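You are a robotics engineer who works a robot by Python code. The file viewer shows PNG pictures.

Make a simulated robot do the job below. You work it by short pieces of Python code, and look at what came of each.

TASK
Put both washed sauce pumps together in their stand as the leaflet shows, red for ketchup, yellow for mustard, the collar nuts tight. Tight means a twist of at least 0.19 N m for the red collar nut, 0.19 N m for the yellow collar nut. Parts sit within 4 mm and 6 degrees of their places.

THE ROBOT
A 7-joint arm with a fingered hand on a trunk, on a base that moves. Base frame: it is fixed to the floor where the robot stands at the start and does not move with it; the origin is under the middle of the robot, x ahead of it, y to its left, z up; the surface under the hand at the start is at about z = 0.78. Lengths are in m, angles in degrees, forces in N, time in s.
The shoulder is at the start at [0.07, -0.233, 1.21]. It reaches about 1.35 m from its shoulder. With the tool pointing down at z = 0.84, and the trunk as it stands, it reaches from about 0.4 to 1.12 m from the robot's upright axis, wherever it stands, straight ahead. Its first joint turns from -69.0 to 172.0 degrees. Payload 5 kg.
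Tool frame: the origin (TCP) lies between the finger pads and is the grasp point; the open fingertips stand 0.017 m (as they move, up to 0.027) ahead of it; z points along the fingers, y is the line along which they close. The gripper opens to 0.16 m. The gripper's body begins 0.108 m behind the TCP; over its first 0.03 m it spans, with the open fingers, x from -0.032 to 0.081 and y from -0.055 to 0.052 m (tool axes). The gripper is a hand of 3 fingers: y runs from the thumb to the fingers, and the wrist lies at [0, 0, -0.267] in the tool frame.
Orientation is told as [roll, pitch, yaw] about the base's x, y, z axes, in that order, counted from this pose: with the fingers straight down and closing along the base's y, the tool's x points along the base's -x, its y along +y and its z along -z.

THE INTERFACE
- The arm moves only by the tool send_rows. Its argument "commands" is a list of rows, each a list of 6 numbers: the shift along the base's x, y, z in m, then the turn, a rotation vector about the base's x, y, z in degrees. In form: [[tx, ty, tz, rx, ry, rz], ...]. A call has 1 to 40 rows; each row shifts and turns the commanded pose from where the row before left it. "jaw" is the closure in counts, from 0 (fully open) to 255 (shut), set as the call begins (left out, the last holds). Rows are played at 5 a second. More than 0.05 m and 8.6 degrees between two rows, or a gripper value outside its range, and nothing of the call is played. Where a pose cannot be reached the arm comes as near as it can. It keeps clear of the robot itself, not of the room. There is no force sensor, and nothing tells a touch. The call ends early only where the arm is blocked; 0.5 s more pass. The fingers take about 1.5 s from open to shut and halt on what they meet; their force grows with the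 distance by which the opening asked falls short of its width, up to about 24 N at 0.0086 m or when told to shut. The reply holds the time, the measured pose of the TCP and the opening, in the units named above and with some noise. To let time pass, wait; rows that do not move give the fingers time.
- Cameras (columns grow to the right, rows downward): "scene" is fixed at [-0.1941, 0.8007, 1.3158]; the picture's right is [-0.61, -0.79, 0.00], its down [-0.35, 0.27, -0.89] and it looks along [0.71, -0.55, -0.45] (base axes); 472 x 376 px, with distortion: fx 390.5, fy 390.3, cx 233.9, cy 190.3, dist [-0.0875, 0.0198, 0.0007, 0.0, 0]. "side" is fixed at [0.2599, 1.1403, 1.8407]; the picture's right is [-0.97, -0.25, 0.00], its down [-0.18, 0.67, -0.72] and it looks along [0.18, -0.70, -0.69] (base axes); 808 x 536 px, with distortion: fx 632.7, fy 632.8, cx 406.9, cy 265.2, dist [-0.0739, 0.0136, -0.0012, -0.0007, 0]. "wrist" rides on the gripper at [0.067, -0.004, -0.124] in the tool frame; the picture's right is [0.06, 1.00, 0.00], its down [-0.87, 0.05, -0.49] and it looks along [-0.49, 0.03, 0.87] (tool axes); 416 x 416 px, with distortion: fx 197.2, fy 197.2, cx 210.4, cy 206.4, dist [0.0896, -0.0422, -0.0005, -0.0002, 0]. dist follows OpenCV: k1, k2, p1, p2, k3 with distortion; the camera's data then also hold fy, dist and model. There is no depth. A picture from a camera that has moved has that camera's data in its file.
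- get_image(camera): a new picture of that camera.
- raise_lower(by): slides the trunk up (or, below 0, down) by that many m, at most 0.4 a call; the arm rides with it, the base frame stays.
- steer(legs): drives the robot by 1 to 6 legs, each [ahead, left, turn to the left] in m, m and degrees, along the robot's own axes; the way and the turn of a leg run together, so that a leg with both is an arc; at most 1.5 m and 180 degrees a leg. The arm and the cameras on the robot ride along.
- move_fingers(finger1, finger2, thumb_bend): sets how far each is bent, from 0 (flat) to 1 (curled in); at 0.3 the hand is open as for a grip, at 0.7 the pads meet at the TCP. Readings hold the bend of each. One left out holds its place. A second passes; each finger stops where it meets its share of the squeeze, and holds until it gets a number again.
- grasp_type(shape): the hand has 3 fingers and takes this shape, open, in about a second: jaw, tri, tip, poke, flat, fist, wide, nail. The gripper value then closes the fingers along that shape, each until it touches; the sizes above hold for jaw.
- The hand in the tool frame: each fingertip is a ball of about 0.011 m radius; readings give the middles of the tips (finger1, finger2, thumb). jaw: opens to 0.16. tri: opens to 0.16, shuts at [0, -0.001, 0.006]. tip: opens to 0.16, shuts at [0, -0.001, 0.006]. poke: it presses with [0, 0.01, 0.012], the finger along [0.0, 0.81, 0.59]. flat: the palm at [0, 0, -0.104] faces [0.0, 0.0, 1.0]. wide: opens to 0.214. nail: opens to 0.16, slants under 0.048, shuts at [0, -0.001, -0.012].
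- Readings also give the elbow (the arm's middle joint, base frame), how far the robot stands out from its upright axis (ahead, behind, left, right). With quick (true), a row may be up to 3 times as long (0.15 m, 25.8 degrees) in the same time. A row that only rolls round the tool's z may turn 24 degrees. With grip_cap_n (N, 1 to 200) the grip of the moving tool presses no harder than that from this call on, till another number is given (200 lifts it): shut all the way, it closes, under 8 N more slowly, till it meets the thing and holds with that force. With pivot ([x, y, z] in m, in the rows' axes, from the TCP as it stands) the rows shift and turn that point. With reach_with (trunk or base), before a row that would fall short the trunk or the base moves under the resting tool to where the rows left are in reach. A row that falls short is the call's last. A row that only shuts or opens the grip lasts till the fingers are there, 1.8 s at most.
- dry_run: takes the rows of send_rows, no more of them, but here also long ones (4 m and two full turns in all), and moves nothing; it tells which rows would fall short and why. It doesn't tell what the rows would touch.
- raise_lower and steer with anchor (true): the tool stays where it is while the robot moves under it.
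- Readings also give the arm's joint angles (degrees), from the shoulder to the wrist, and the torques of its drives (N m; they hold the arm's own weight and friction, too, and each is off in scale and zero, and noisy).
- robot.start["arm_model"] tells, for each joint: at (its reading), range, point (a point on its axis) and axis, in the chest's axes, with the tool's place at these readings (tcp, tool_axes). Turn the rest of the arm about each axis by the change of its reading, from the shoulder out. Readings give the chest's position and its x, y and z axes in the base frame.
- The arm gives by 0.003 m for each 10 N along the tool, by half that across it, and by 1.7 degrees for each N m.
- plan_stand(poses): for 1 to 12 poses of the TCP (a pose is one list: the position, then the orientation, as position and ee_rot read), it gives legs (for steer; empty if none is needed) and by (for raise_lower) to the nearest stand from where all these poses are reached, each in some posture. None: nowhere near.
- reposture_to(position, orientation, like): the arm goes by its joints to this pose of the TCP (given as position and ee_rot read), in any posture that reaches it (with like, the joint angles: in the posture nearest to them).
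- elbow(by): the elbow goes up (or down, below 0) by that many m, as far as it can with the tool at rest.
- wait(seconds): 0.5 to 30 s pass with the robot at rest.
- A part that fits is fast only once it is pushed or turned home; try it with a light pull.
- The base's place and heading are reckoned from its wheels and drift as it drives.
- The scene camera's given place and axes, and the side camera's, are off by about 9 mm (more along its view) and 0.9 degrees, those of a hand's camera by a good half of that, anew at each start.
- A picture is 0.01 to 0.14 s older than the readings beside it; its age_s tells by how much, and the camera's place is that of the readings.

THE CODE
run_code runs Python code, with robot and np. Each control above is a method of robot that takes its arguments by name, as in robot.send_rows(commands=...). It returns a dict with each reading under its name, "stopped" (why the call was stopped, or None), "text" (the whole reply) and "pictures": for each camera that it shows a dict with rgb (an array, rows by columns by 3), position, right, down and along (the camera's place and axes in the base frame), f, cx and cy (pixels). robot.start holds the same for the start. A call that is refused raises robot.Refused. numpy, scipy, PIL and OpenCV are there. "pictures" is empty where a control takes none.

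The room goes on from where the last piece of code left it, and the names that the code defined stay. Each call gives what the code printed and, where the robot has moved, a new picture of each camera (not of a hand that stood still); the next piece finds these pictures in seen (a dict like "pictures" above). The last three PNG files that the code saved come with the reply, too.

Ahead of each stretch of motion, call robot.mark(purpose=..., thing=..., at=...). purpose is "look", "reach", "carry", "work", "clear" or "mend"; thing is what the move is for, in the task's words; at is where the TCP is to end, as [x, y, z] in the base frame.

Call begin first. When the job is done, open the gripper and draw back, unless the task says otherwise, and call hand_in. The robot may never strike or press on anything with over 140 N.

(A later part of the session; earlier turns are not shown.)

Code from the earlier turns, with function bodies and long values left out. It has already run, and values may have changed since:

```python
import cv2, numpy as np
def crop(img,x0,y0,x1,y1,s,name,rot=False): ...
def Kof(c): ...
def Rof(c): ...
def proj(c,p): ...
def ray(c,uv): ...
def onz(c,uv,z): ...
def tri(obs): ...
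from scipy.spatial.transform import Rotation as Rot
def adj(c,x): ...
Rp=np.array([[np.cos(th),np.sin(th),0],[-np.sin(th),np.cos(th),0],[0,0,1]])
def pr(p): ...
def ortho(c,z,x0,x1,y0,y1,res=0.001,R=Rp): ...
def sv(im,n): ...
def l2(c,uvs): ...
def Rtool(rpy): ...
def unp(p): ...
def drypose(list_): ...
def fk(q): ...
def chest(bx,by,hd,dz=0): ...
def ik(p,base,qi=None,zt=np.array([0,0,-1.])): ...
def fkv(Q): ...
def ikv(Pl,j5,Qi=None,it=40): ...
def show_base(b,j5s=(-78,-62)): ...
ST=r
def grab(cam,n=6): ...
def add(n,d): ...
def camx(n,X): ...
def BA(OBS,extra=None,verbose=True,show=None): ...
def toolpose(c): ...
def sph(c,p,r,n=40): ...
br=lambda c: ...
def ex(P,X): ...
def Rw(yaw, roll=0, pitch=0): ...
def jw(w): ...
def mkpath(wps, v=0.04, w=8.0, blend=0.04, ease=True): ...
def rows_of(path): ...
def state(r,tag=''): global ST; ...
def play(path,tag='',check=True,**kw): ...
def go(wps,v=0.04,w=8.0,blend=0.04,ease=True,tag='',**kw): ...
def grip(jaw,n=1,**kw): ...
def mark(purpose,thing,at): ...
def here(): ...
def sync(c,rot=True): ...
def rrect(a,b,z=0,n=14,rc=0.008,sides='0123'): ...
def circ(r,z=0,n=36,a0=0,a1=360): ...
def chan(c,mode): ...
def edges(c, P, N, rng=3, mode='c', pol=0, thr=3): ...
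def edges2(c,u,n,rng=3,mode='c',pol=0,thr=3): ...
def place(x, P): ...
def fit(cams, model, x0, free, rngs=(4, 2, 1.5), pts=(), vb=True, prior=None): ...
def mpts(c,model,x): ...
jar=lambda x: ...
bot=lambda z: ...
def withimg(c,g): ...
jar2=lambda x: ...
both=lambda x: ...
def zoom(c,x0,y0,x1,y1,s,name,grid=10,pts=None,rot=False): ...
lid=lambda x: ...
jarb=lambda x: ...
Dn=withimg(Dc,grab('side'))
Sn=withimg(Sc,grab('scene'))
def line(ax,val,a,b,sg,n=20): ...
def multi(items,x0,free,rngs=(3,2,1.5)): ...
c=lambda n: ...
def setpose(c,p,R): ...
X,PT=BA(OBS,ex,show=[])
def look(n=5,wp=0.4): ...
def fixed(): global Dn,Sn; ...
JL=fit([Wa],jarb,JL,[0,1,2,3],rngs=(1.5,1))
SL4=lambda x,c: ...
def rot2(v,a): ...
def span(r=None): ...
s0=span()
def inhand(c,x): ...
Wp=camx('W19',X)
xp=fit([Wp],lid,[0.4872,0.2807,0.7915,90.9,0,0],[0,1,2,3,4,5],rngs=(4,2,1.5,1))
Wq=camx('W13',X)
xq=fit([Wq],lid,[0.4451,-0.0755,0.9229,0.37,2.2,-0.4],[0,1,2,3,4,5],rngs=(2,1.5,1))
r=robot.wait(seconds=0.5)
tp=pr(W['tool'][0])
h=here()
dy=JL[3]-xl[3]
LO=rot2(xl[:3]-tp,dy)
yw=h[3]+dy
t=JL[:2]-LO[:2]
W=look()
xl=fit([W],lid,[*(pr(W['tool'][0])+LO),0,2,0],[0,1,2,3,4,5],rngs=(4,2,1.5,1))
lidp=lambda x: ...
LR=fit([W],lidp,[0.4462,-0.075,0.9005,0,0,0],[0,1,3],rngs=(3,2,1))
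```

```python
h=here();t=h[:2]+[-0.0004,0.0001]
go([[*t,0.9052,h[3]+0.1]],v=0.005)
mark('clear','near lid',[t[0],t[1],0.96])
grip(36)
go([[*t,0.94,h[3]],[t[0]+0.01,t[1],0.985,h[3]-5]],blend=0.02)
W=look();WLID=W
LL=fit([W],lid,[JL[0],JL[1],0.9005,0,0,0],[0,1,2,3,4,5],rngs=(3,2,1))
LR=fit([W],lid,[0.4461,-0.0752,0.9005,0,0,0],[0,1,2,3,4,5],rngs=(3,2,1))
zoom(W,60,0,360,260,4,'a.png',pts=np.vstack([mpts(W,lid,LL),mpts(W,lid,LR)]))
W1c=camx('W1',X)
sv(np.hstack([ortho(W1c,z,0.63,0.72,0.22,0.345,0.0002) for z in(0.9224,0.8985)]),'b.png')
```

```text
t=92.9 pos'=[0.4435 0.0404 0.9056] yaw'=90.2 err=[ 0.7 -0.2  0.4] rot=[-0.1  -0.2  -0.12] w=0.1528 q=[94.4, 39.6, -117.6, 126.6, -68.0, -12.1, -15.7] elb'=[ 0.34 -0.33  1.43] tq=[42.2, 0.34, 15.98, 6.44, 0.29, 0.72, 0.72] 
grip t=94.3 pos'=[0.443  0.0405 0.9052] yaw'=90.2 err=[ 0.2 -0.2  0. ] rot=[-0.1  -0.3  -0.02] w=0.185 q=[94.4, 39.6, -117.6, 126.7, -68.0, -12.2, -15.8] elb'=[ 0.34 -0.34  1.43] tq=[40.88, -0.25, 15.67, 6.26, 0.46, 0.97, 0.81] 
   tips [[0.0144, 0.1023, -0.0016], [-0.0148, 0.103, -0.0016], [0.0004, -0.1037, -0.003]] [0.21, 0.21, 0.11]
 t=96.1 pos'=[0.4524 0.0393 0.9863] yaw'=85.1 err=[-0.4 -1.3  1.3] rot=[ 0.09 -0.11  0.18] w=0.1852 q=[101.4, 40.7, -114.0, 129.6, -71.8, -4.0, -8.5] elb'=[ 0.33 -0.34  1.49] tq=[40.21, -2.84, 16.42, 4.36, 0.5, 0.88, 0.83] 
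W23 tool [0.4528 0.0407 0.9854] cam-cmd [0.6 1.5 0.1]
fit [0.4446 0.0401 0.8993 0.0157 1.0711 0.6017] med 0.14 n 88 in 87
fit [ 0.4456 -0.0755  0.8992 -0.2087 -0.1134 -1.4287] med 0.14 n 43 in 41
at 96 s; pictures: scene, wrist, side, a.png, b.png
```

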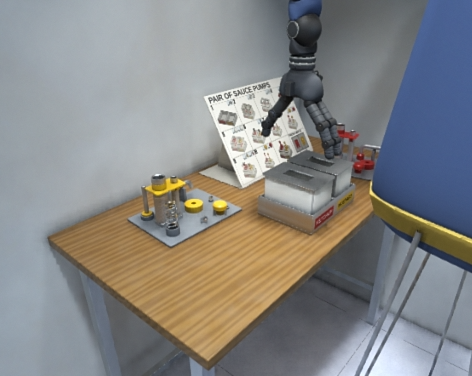

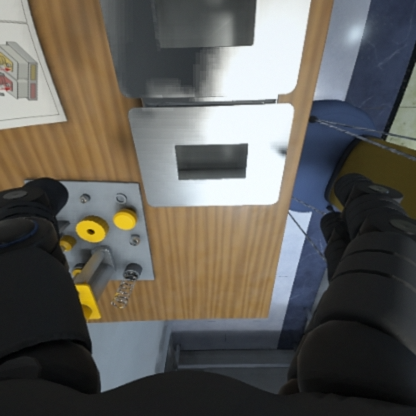

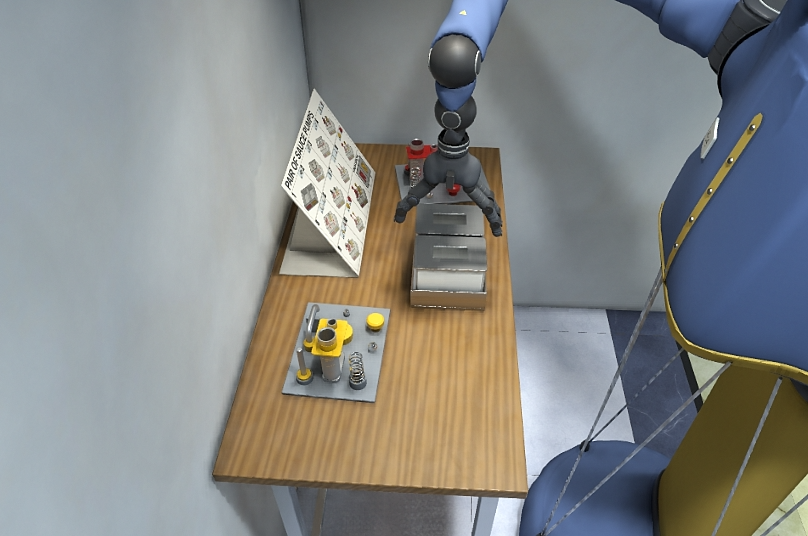

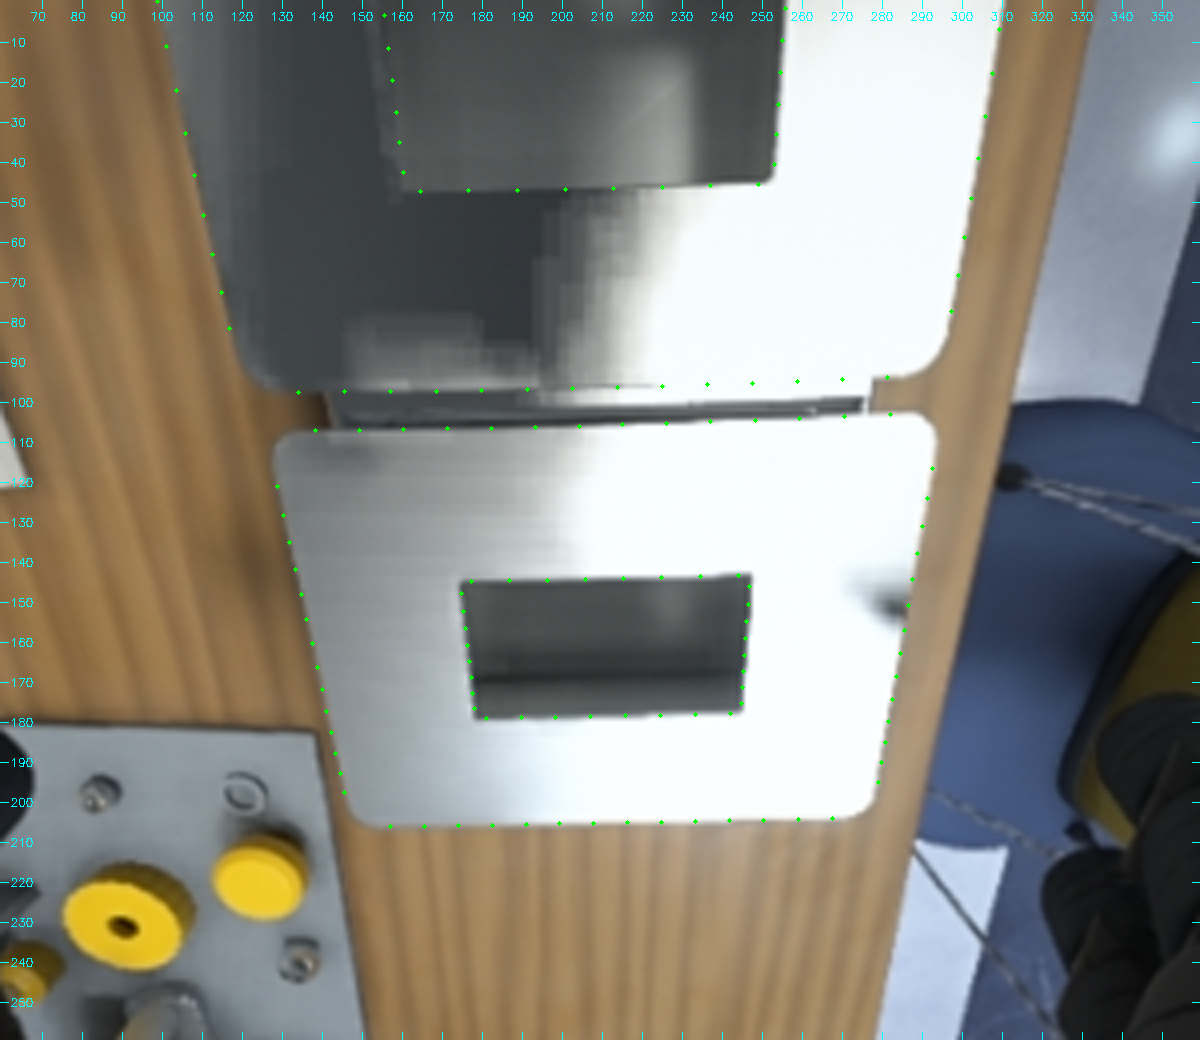

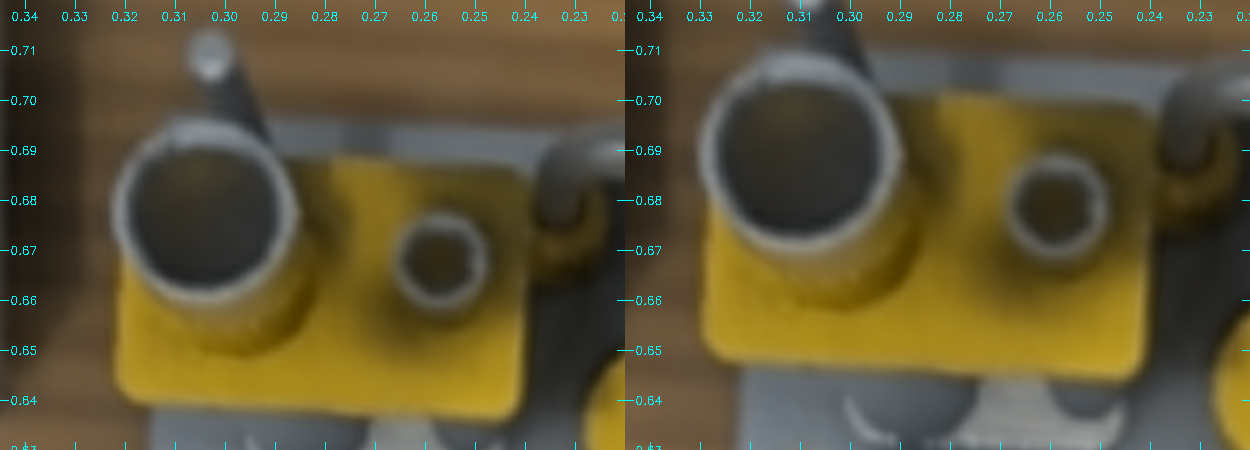

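```python
mark('reach','yellow pump body',[0.677,0.3042,0.918])
robot.grasp_type(shape='jaw')
go([[0.66,0.29,0.995,35],[0.677,0.3042,0.962,27.5]],jaw=jw(0.06),blend=0.03);print(ST['fingertips'])
W=look()
zoom(W,60,30,360,300,4,'a.png',pts=proj(W,list(PT.values())))
sv(np.hstack([ortho(W,z,0.63,0.72,0.22,0.345,0.0002) for z in(0.9224,0.8945)]),'b.png')
```

```text
t=99.8 pos'=[0.6781 0.3061 0.9629] yaw'=27.5 err=[1.1 1.9 0.9] rot=[-0.13  0.04 -0.1 ] w=0.0603 q=[97.3, 6.6, -111.7, 90.6, -69.2, 6.6, 47.0] elb'=[ 0.5  -0.06  1.47] tq=[52.94, 2.25, 18.24, 0.65, 0.44, 0.94, 0.81] 
[[0.0149, 0.0402, 0.0054], [-0.0155, 0.0408, 0.006], [-0.0005, -0.0419, 0.0044]]
W24 tool [0.678  0.3053 0.9624] cam-cmd [2.1 1.6 0.5]
at 100 s; pictures: scene, wrist, side, a.png, b.png
```

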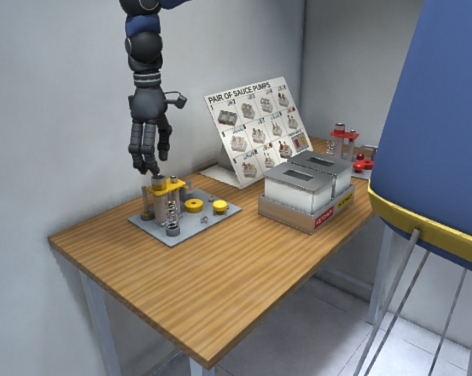

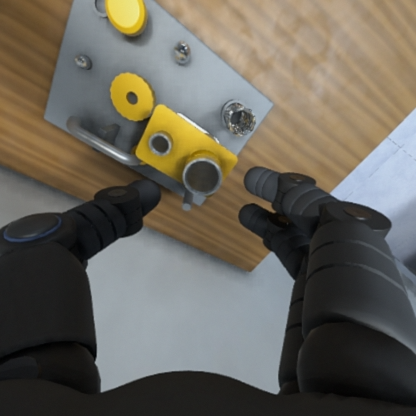

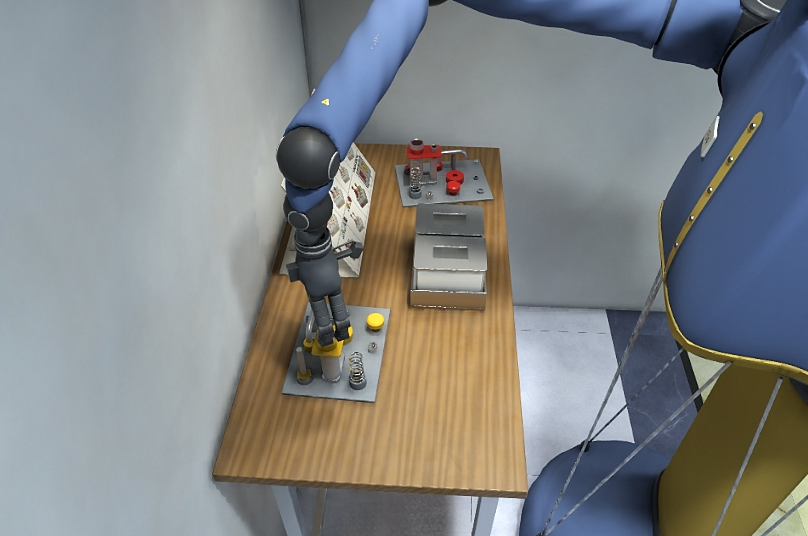

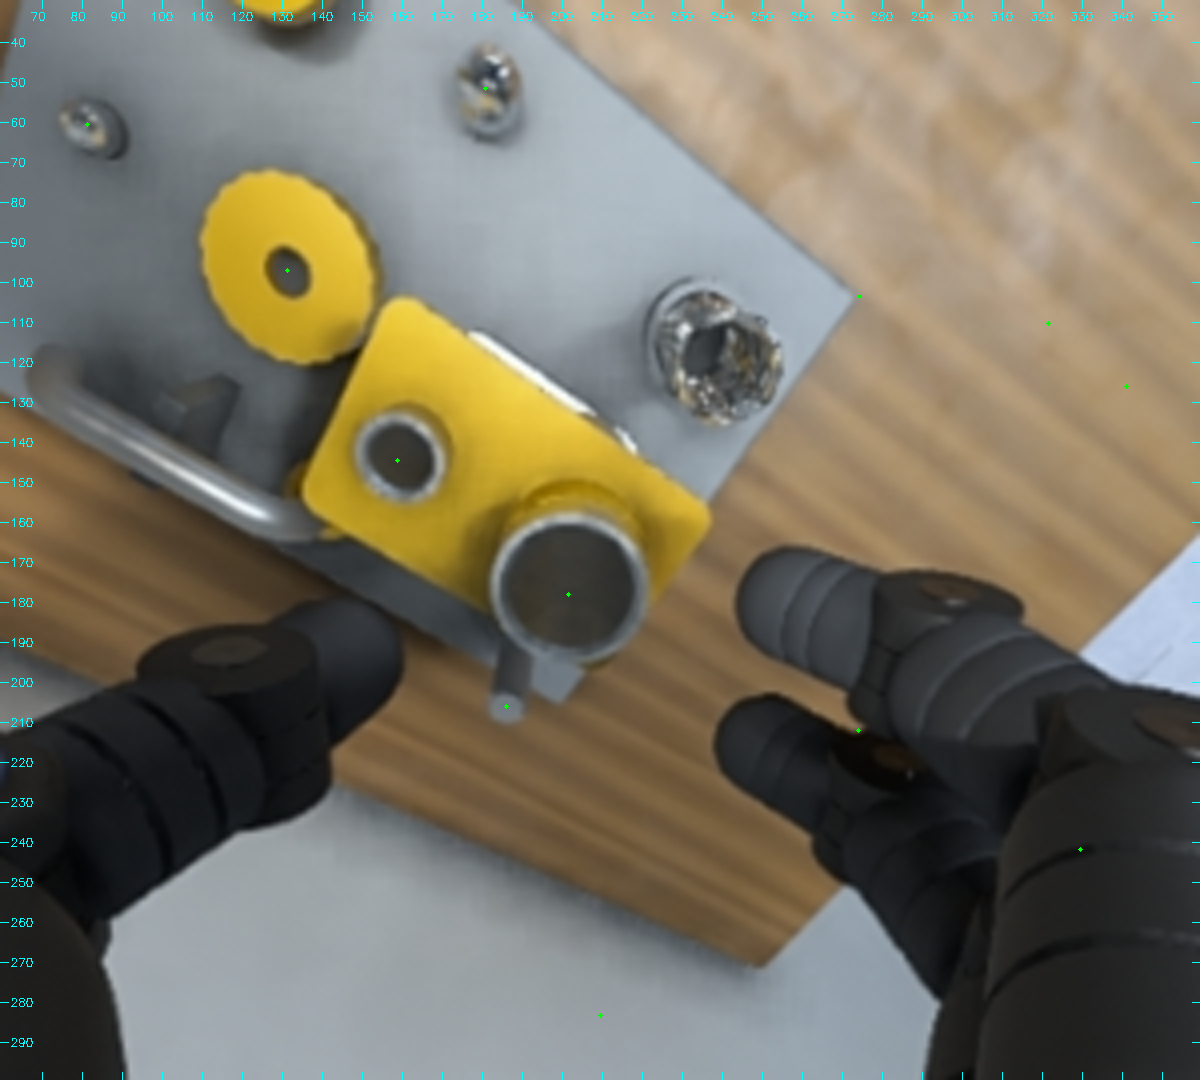

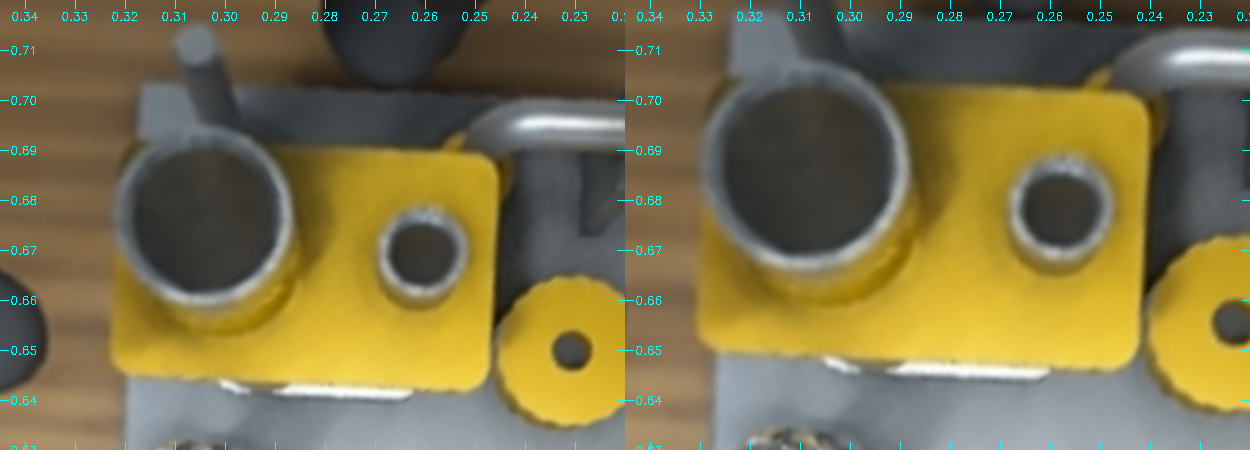

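```python
def sh(m,d): return (m[0]+np.array(d),m[1])
# x: pose of cylinder top; 6 r_in, 7 outlet distance, 8 outlet z, 9 outlet r_in, 10 flange centre, 11 length, 12 width, 13 flange z
def body(x,sides='0123'):
    return [(*circ(x[6]),'g',1),(*sh(circ(x[9],n=20),[x[7],0,x[8]]),'g',1),(*sh(rrect(x[11],x[12],rc=0.006,sides=sides),[x[10],0,x[13]]),'c',0)]
B0=np.array([0.677,0.3042,0.9224,-92.5,0,0,0.015,0.045,-0.0165,0.0068,0.019,0.09,0.054,-0.026])
D0c=camx('D',X);S0c=camx('S',X)
YB=fit([W,W1c],body,B0,[0,1,2,3,6,7,8,9,10,11,12,13],rngs=(2,1.5,1))
YB2=fit([W,W1c,D0c,S0c,camx('W2',X),camx('W3',X)],body,YB,[0,1,2,3,6,7,8,9,10,11,12,13],rngs=(1.5,1,1))
zoom(W,120,90,250,220,8,'a.png',pts=mpts(W,body,YB2))
W2c=camx('W2',X)
foot=lambda x:[(*sh(rrect(0.072,0.034,rc=0.006),[0.0185,0,-0.1364]),'c',0),(*sh(rrect(0.072,0.034,rc=0.006),[0.0185,0,-0.1264]),'c',0)]
sv(np.hstack([zoom(W1c,210,140,290,220,7,None,pts=np.vstack([mpts(W1c,body,YB2),mpts(W1c,foot,YB2)])),zoom(W2c,20,20,100,100,7,None,pts=np.vstack([mpts(W2c,body,YB2),mpts(W2c,foot,YB2)]))]),'b.png')
W23c=camx('W23',X)
sv(np.hstack([zoom(br(W23c),65,235,145,330,7,None,pts=np.vstack([mpts(W23c,foot,YB2)])),zoom(br(S0c),135,155,215,250,7,None,pts=np.vstack([mpts(S0c,body,YB2),mpts(S0c,foot,YB2)]))]),'c.png')
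```

```text
fit [ 6.77100e-01  3.04200e-01  9.22800e-01 -9.29251e+01  0.00000e+00
  0.00000e+00  1.54000e-02  4.54000e-02 -1.71000e-02  7.40000e-03
  1.88000e-02  8.96000e-02  5.63000e-02 -3.02000e-02] med 0.22 n 208 in 193
fit [ 6.77600e-01  3.04400e-01  9.22100e-01 -9.31072e+01  0.00000e+00
  0.00000e+00  1.53000e-02  4.56000e-02 -1.68000e-02  7.50000e-03
  1.90000e-02  8.99000e-02  5.67000e-02 -3.06000e-02] med 0.24 n 435 in 409
at 100 s; pictures: a.png, b.png, c.png
```

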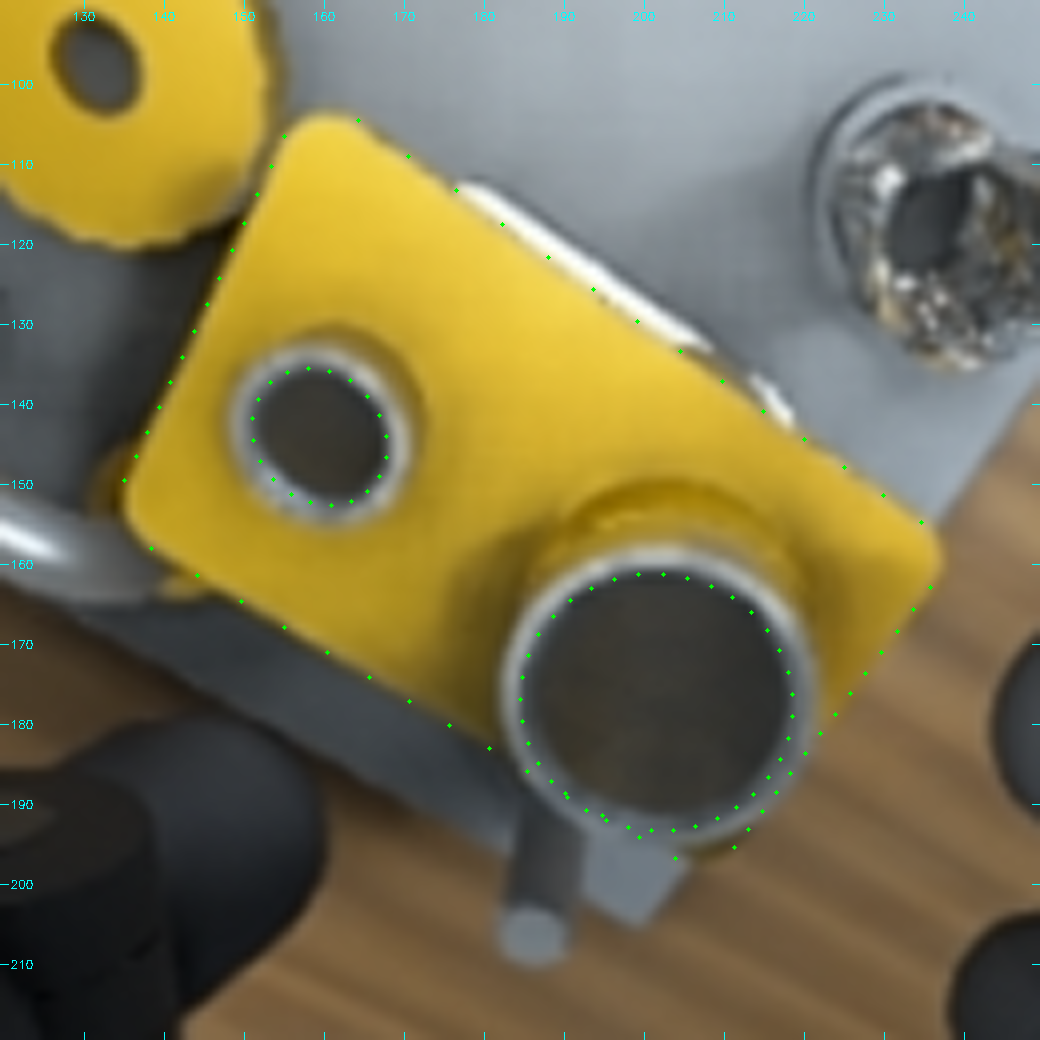

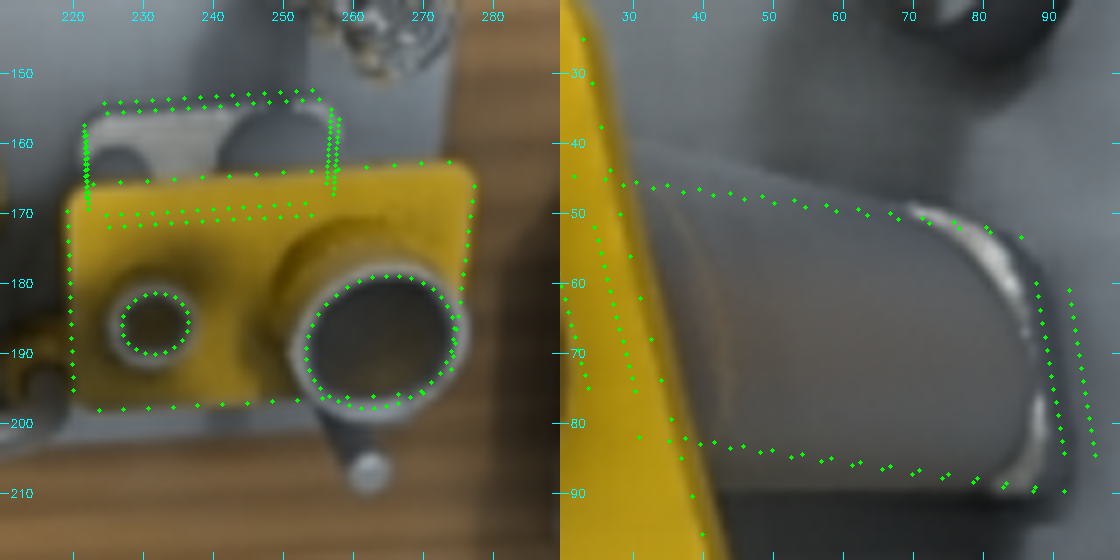

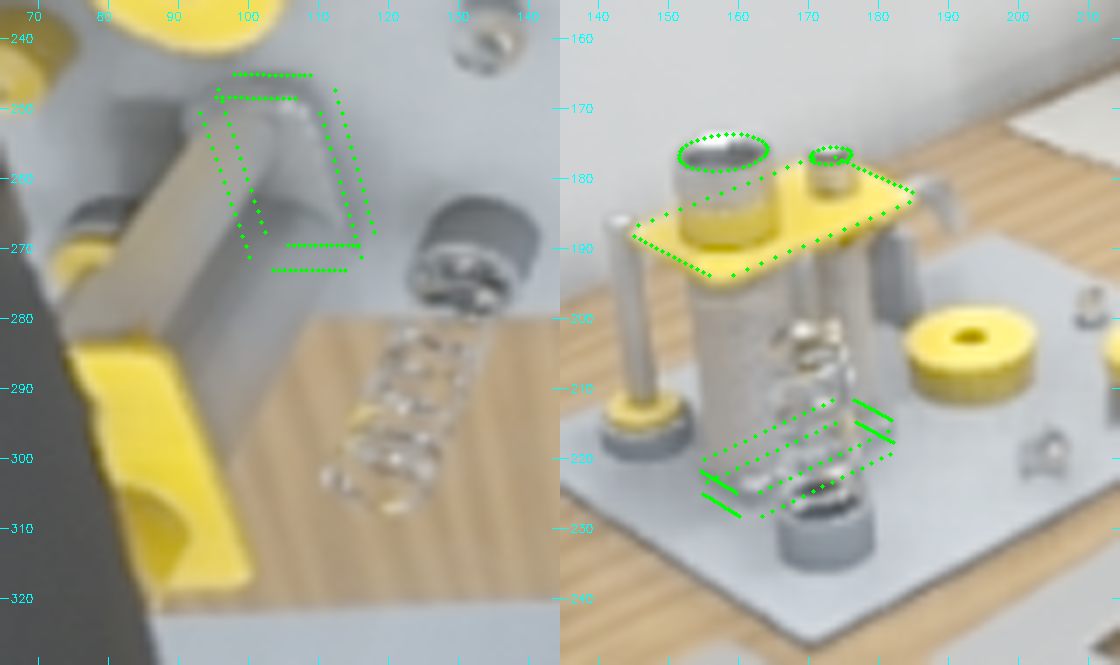

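```python
np.set_printoptions(suppress=True,linewidth=200)
BP=np.array([0.0153,0.0455,-0.017,0.0074,0.019,0.09,0.0565,-0.0303])
add('W24',{'ycyl':tuple(proj(W,unp(YB[:3]))[0]),'ynut':(131.6,97.4),'ytB':(273.3,103.7),'yrod':(186.2,206.4),'ytD':(199.3,205.3)})
go([[0.6765,0.3037,0.9165,27.3]],v=0.015)
r=grip(255,grip_cap_n=24)
mark('carry','yellow pump body',[LR[0]+0.019,LR[1],0.928])
go([[0.6765,0.3037,0.94,27.3]],v=0.012);print(span())
W=look();tp=pr(W['tool'][0])
bodyh=lambda x:body(x,'012')
xb=fit([W],body,np.r_[tp[0],tp[1],tp[2]+0.006,-93,0,0,BP],[0,1,2,3,4,5],rngs=(4,2,1.5,1));print(inhand(W,xb))
zoom(W,100,80,300,280,6,'a.png',pts=np.vstack([mpts(W,body,xb),mpts(W,foot,xb)]))
```

```text
t=101.1 pos'=[0.6761 0.3035 0.9162] yaw'=27.3 err=[-0.4 -0.2 -0.3] rot=[0.  0.  0.2] w=0.0603 q=[94.7, 6.0, -113.7, 89.3, -67.0, 4.6, 46.2] elb'=[ 0.51 -0.05  1.44] tq=[53.09, 2.27, 18.42, 1.96, 0.54, 0.93, 0.83] 
grip t=102.8 pos'=[0.6763 0.3036 0.9165] yaw'=27.3 err=[-0.2 -0.1  0. ] rot=[ 0.05 -0.09  0.2 ] w=0.0302 q=[94.7, 6.1, -113.7, 89.3, -67.0, 4.5, 46.2] elb'=[ 0.5  -0.05  1.44] tq=[52.44, 2.39, 18.11, 1.84, 0.35, 0.88, 0.78] 
   tips [[0.0154, 0.0218, 0.0064], [-0.015, 0.0252, 0.0061], [0.0003, -0.0293, 0.0049]] [0.64, 0.63, 0.61]
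 t=104.0 pos'=[0.677  0.3047 0.9393] yaw'=27.3 err=[ 0.5  1.  -0.7] rot=[ 0.13 -0.04  0.2 ] w=0.027 q=[96.0, 6.3, -113.1, 90.1, -67.6, 5.5, 46.7] elb'=[ 0.5  -0.05  1.46] tq=[55.12, 2.63, 20.0, 1.08, 0.38, 0.94, 0.77] 
0.0468
W25 tool [0.6772 0.3043 0.9393] cam-cmd [ 1.9  0.9 -1.5]
fit [  0.6764   0.3053   0.9482 -91.3007   4.1335   2.6308   0.0153   0.0455  -0.017    0.0074   0.019    0.09     0.0565  -0.0303] med 0.16 n 82 in 78
[ 0.3  1.2 -8.9]
at 104 s; pictures: scene, wrist, side, a.png
```

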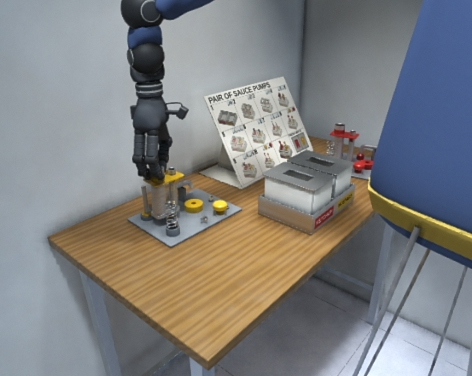

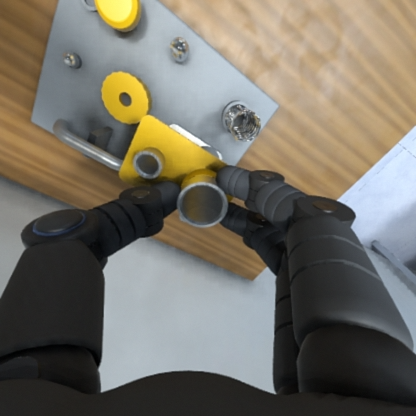

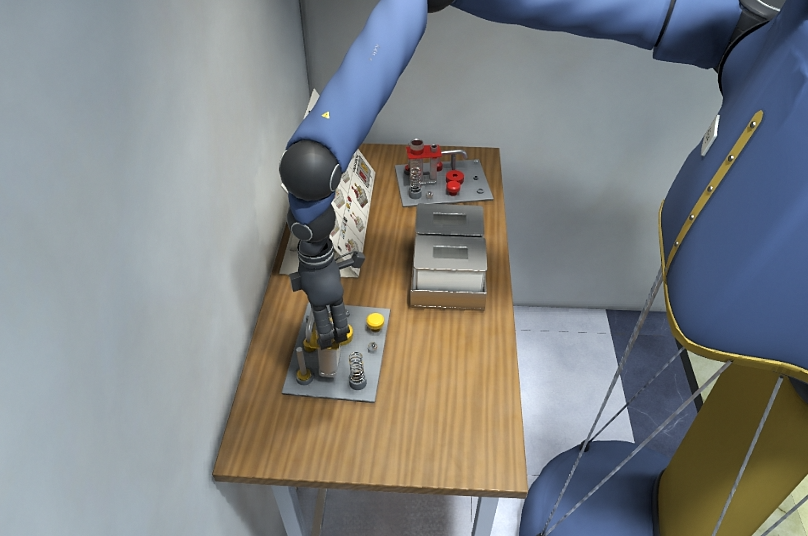

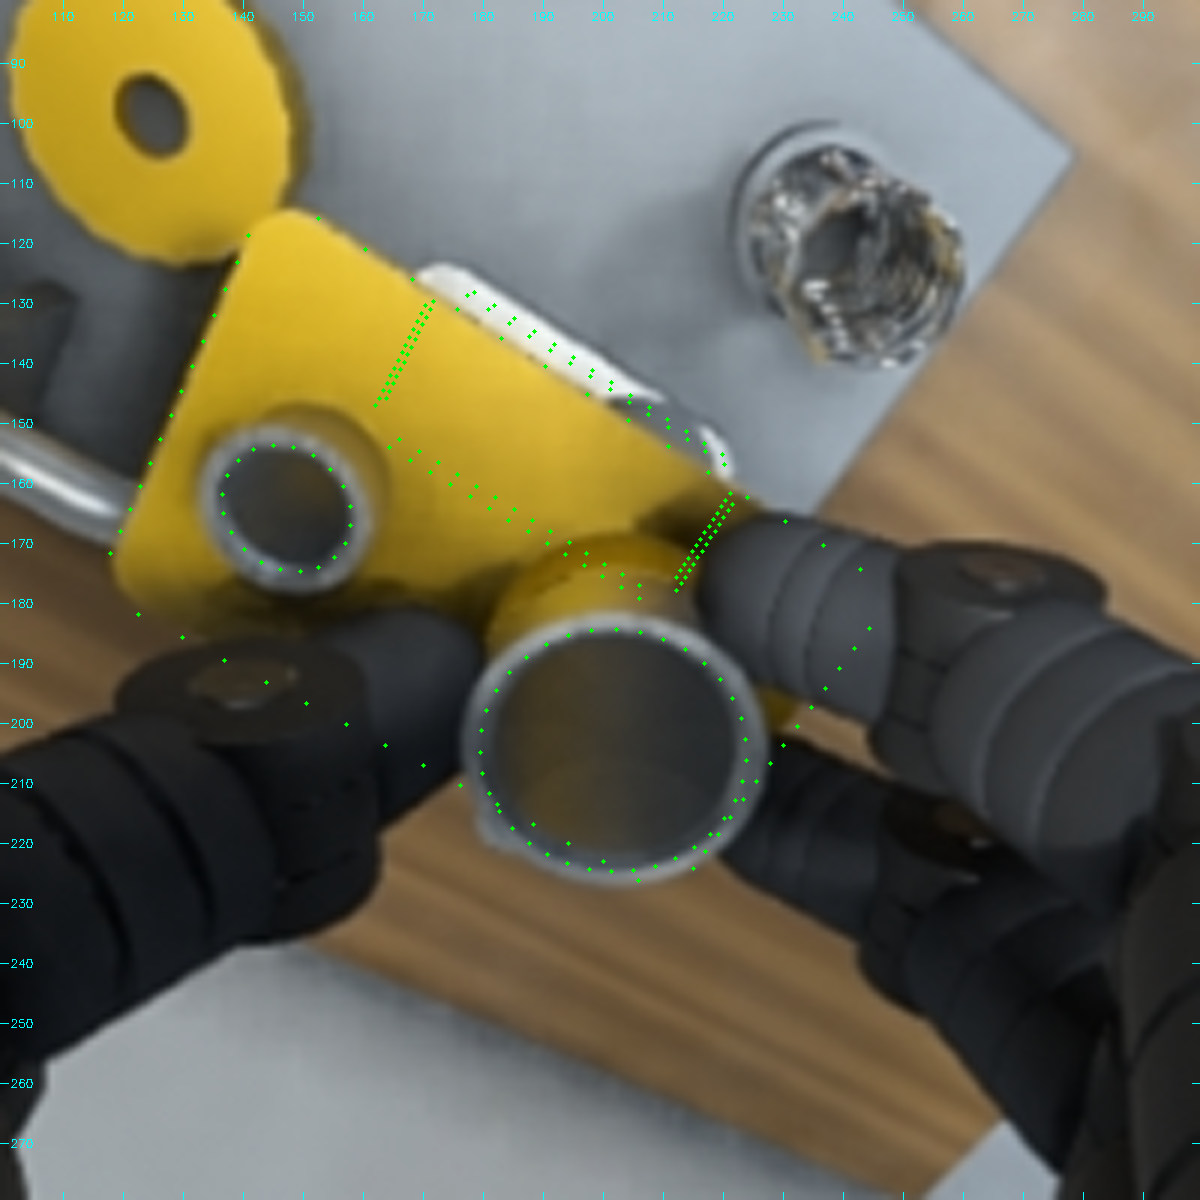

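```python
print(ST['fingertips'])
W24c=camx('W24',X);fixed()
Wd=W
sv(np.hstack([zoom(br(W24c),165,100,235,170,9,None),zoom(br(W),160,110,230,180,9,None)]),'a.png')
def wire(x):
    P=[circ(0.018,0,24)[0],circ(0.0168,-0.13,24)[0],circ(0.0095,-0.017,12)[0]+[0.0455,0,0],rrect(0.09,0.0565,-0.0303,rc=0.004)[0]+[0.019,0,0],rrect(0.07,0.032,-0.136,rc=0.004)[0]+[0.019,0,0]]
    return place(x,np.vstack(P))[0]
sv(np.hstack([zoom(br(Dn),295,305,365,395,9,None,pts=proj(Dn,wire(xb))),zoom(br(Sn),130,150,200,240,9,None,pts=proj(Sn,wire(xb)))]),'b.png')
sv(np.hstack([zoom(br(D0c),295,305,365,395,9,None,pts=proj(D0c,wire(YB2))),zoom(br(S0c),130,150,200,240,9,None,pts=proj(S0c,wire(YB2)))]),'c.png')
```

```text
[[0.0147, 0.0191, 0.0056], [-0.0153, 0.0233, 0.0059], [-0.0001, -0.0256, 0.0041]]
at 104 s; pictures: a.png, b.png, c.png
```

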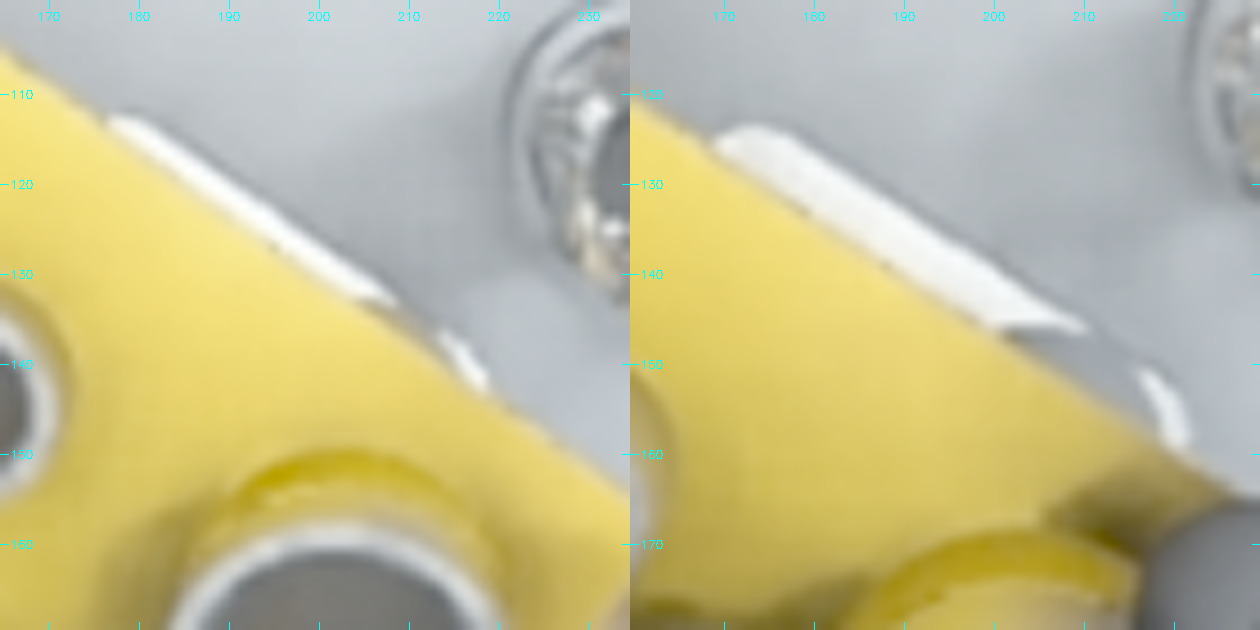

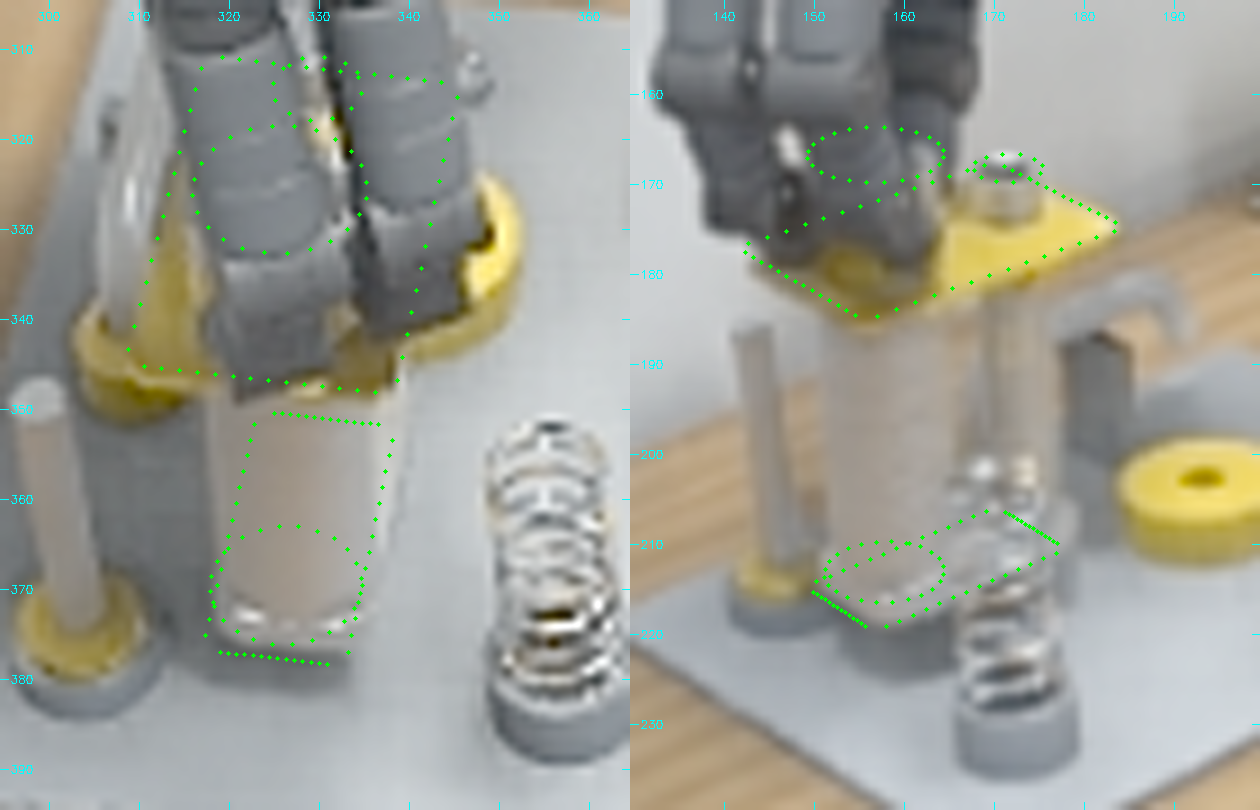

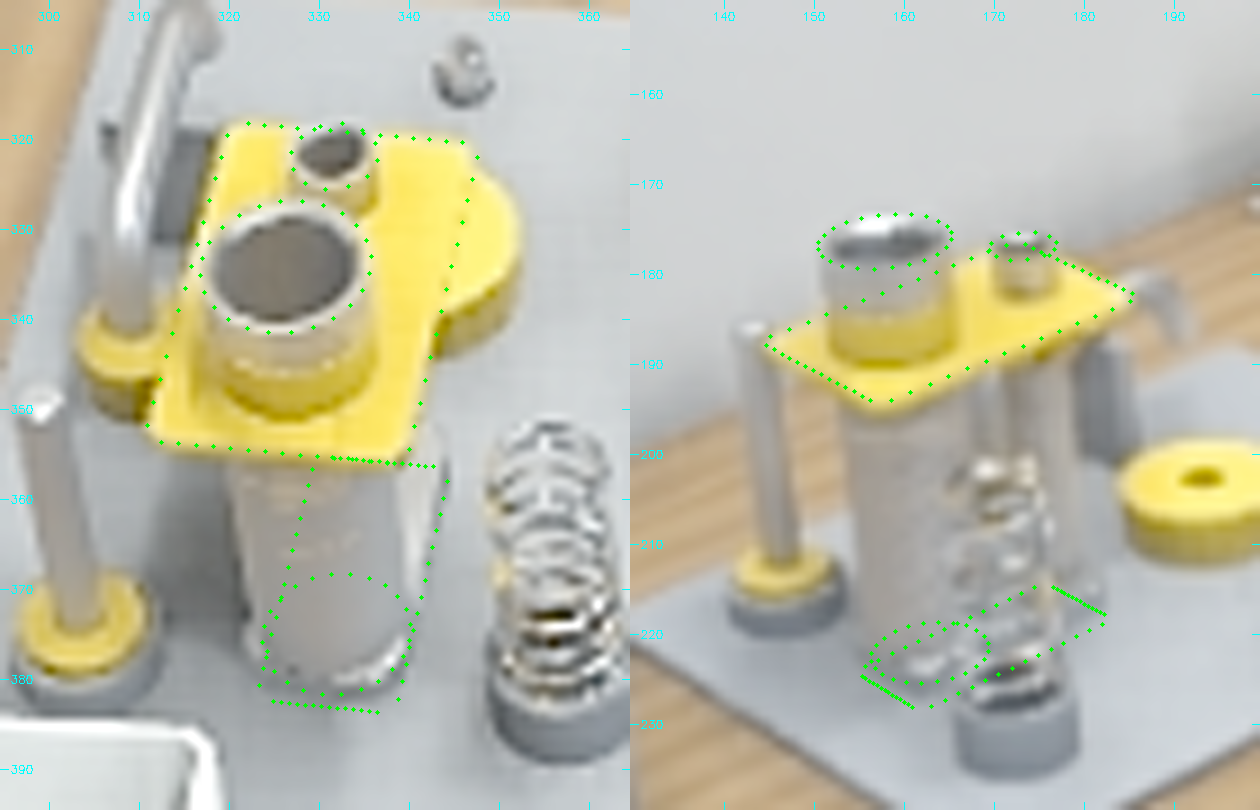

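```python
def footedge(cx,L,w,z,rc=0.008,sg=-1,a0=75):
    P=[];N=[]
    for t in np.linspace(-L/2+rc,L/2-rc,12):
        if abs(cx+t)>0.009: P.append([cx+t,sg*w/2,z]);N.append([0,sg,0])
    for e in(1,-1):
        for a in np.radians(np.linspace(10,a0,5)):
            n=np.array([e*np.sin(a),sg*np.cos(a),0]);P.append(np.array([cx+e*(L/2-rc),sg*(w/2-rc),z])+rc*n);N.append(n)
    return np.array(P),np.array(N,float)
fm=lambda x:[(*footedge(x[6],x[7],x[8],x[9],x[10]),'g',-1)]
f1=fit([W1c],fm,np.r_[YB2[:6],0.019,0.069,0.032,-0.129,0.008],[6,7,8],rngs=(2,1.5,1))
fm2=lambda x:[(*footedge(x[6],x[7],x[8],x[9],x[10],a0=40),'g',-1)]
Y24=fit([W24c],body,np.r_[YB2[:6],BP],[0,1,2,3],rngs=(1.5,1))
f2=fit([W24c],fm2,np.r_[Y24[:6],f1[6:]],[6,8],rngs=(2,1.5,1))
FT=f2[6:].copy()
def bodyf(x): return body(x)+[(*footedge(*FT,a0=60),'g',-1)]
xb0=xb.copy();xb0[4]=3.0;xb0[5]=2.3
xb=fit([W],bodyf,xb0,[0,1,2,3,4,5],rngs=(3,2,1.5,1))
sv(np.hstack([zoom(br(W1c),210,140,280,210,6,None,pts=mpts(W1c,fm,f1)),zoom(br(W24c),165,100,235,170,6,None,pts=mpts(W24c,fm2,f2)),zoom(br(W),160,110,230,180,6,None,pts=mpts(W,bodyf,xb))]),'a.png')
sv(np.hstack([zoom(br(Dn),295,305,365,395,9,None,pts=proj(Dn,wire(xb))),zoom(br(Sn),130,150,200,240,9,None,pts=proj(Sn,wire(xb)))]),'b.png')
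```

```text
Traceback (most recent call last):
  File "code49", line 11, in <module>
    f1=fit([W1c],fm,np.r_[YB2[:6],0.019,0.069,0.032,-0.129,0.008],[6,7,8],rngs=(2,1.5,1))
  File "code20", line 55, in fit
    s=least_squares(res,x[free],loss='cauchy',f_scale=0.5,x_scale='jac');x[free]=s.x
  File "code20", line 51, in res
    r=[(((proj(c,place(z,m[j][0])[0])-e)*n).sum(1))[ok] for c,j,e,n,ok in E]
          ~~~~~~~~~~~~~~~~~~~~~~~~~~~^~
ValueError: operands could not be broadcast together with shapes (19,2) (18,2)
at 104 s; pictures: none, as the robot has not moved
```

```python
def footedge(cx,L,w,z,rc=0.008,sg=-1,a0=75):
    P=[];N=[]
    for t in np.linspace(-L/2+rc+0.02,L/2-rc,10):
        P.append([cx+t,sg*w/2,z]);N.append([0,sg,0])
    for e in(1,-1):
        for a in np.radians(np.linspace(10,a0,5)):
            n=np.array([e*np.sin(a),sg*np.cos(a),0]);P.append(np.array([cx+e*(L/2-rc),sg*(w/2-rc),z])+rc*n);N.append(n)
    return np.array(P),np.array(N,float)
f1=fit([W1c],fm,np.r_[YB2[:6],0.019,0.069,0.032,-0.129,0.008],[6,7,8],rngs=(2,1.5,1))
fm2=lambda x:[(*footedge(x[6],x[7],x[8],x[9],x[10],a0=40),'g',-1)]
Y24=fit([W24c],body,np.r_[YB2[:6],BP],[0,1,2,3],rngs=(1.5,1))
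f2=fit([W24c],fm2,np.r_[Y24[:6],f1[6:]],[6,8],rngs=(2,1.5,1))
FT=f2[6:].copy()
def bodyf(x): return body(x)+[(*footedge(*FT,a0=60),'g',-1)]
xb0=xb.copy();xb0[4]=3.0;xb0[5]=2.3
xb=fit([W],bodyf,xb0,[0,1,2,3,4,5],rngs=(3,2,1.5,1))
sv(np.hstack([zoom(br(W1c),210,140,280,210,6,None,pts=mpts(W1c,fm,f1)),zoom(br(W24c),165,100,235,170,6,None,pts=mpts(W24c,fm2,f2)),zoom(br(W),160,110,230,180,6,None,pts=mpts(W,bodyf,xb))]),'a.png')
sv(np.hstack([zoom(br(Dn),295,305,365,395,9,None,pts=proj(Dn,wire(xb))),zoom(br(Sn),130,150,200,240,9,None,pts=proj(Sn,wire(xb)))]),'b.png')
```

```text
fit [  0.6776   0.3044   0.9221 -93.1072   0.       0.       0.0185   0.0734   0.0309  -0.129    0.008 ] med 0.06 n 20 in 20
fit [  0.6776   0.3043   0.9214 -93.0086   0.       0.       0.0153   0.0455  -0.017    0.0074   0.019    0.09     0.0565  -0.0303] med 0.24 n 99 in 87
fit [  0.6776   0.3043   0.9214 -93.0086   0.       0.       0.0188   0.0734   0.0324  -0.129    0.008 ] med 0.12 n 20 in 20
fit [  0.6762   0.3052   0.9487 -90.7791   2.1211   2.855    0.0153   0.0455  -0.017    0.0074   0.019    0.09     0.0565  -0.0303] med 0.21 n 98 in 88
at 104 s; pictures: a.png, b.png
```

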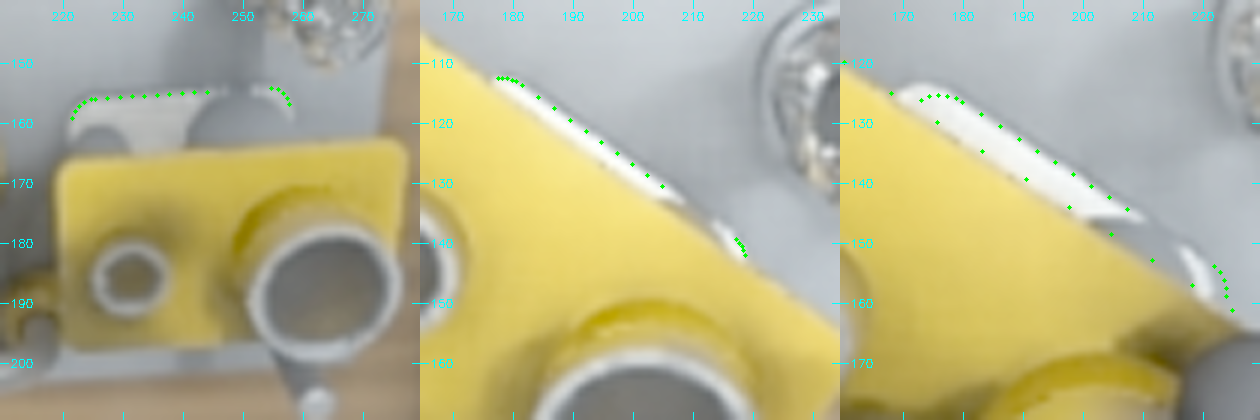

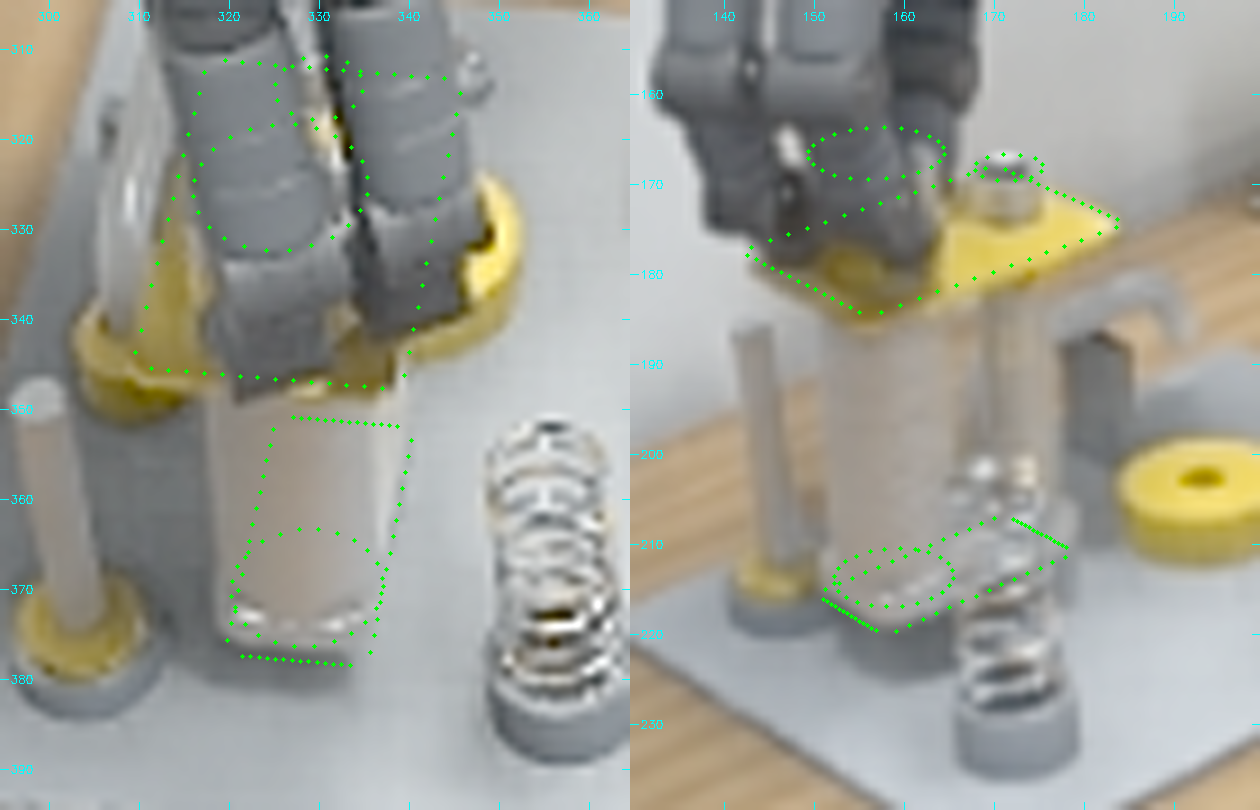

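```python
def bodyf(x):
    P,N=footedge(*FT,a0=60);return body(x)+[(np.vstack([P,P[10:]]),np.vstack([N,N[10:]]),'g',-1)]
xb0=xb.copy();xb0[4]=2.4;xb0[5]=1.3
xb=fit([W],bodyf,xb0,[0,1,2,3,4,5],rngs=(2,1.5,1,1))
zoom(br(W),100,100,250,240,7,'a.png',pts=mpts(W,bodyf,xb))
def part2tool(c,x):
    p,R=c['tool'];Rb=place(x,np.zeros(3))[1];return R.T@(unp(x[:3])-p),R.T@Rb
def tool2part(p,R,rel,rest=()):
    q=(p+R@rel[0])@Rp.T;e=Rot.from_matrix(Rp@R@rel[1]).as_euler('xyz',degrees=True);return np.r_[q,e[2],e[0],e[1],rest]
REL=part2tool(W,xb)
yw=27.3+(-180-xb[3])
xx=tool2part(np.zeros(3),Rw(yw),REL);fo=pr(place(xx,np.array([0.0188,0,-0.134]))[0]);print(yw,xx,fo)
LL=fit([camx('W23',X)],lid,[JL[0],JL[1],0.9,0,0,0],[0,1,3],rngs=(2,1));LR=np.array([0.446,-0.0752,0.9,0,0,0])
t=LR[:2]-fo[:2];zt=0.9+0.022-fo[2];print(t,zt)
```

```text
fit [  0.6763   0.3053   0.9486 -91.457    2.2474   1.2684   0.0153   0.0455  -0.017    0.0074   0.019    0.09     0.0565  -0.0303] med 0.21 n 99 in 88
-61.24295939299853 [  0.00100373   0.00094689   0.00922103 179.92573803   2.22954171   1.20593189] [-0.015  -0.0042 -0.125 ]
fit [ 0.4443  0.04    0.9    -0.0246  0.      0.    ] med 0.25 n 88 in 88
[ 0.461 -0.071] 1.0470000000000002
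at 104 s; pictures: a.png
```

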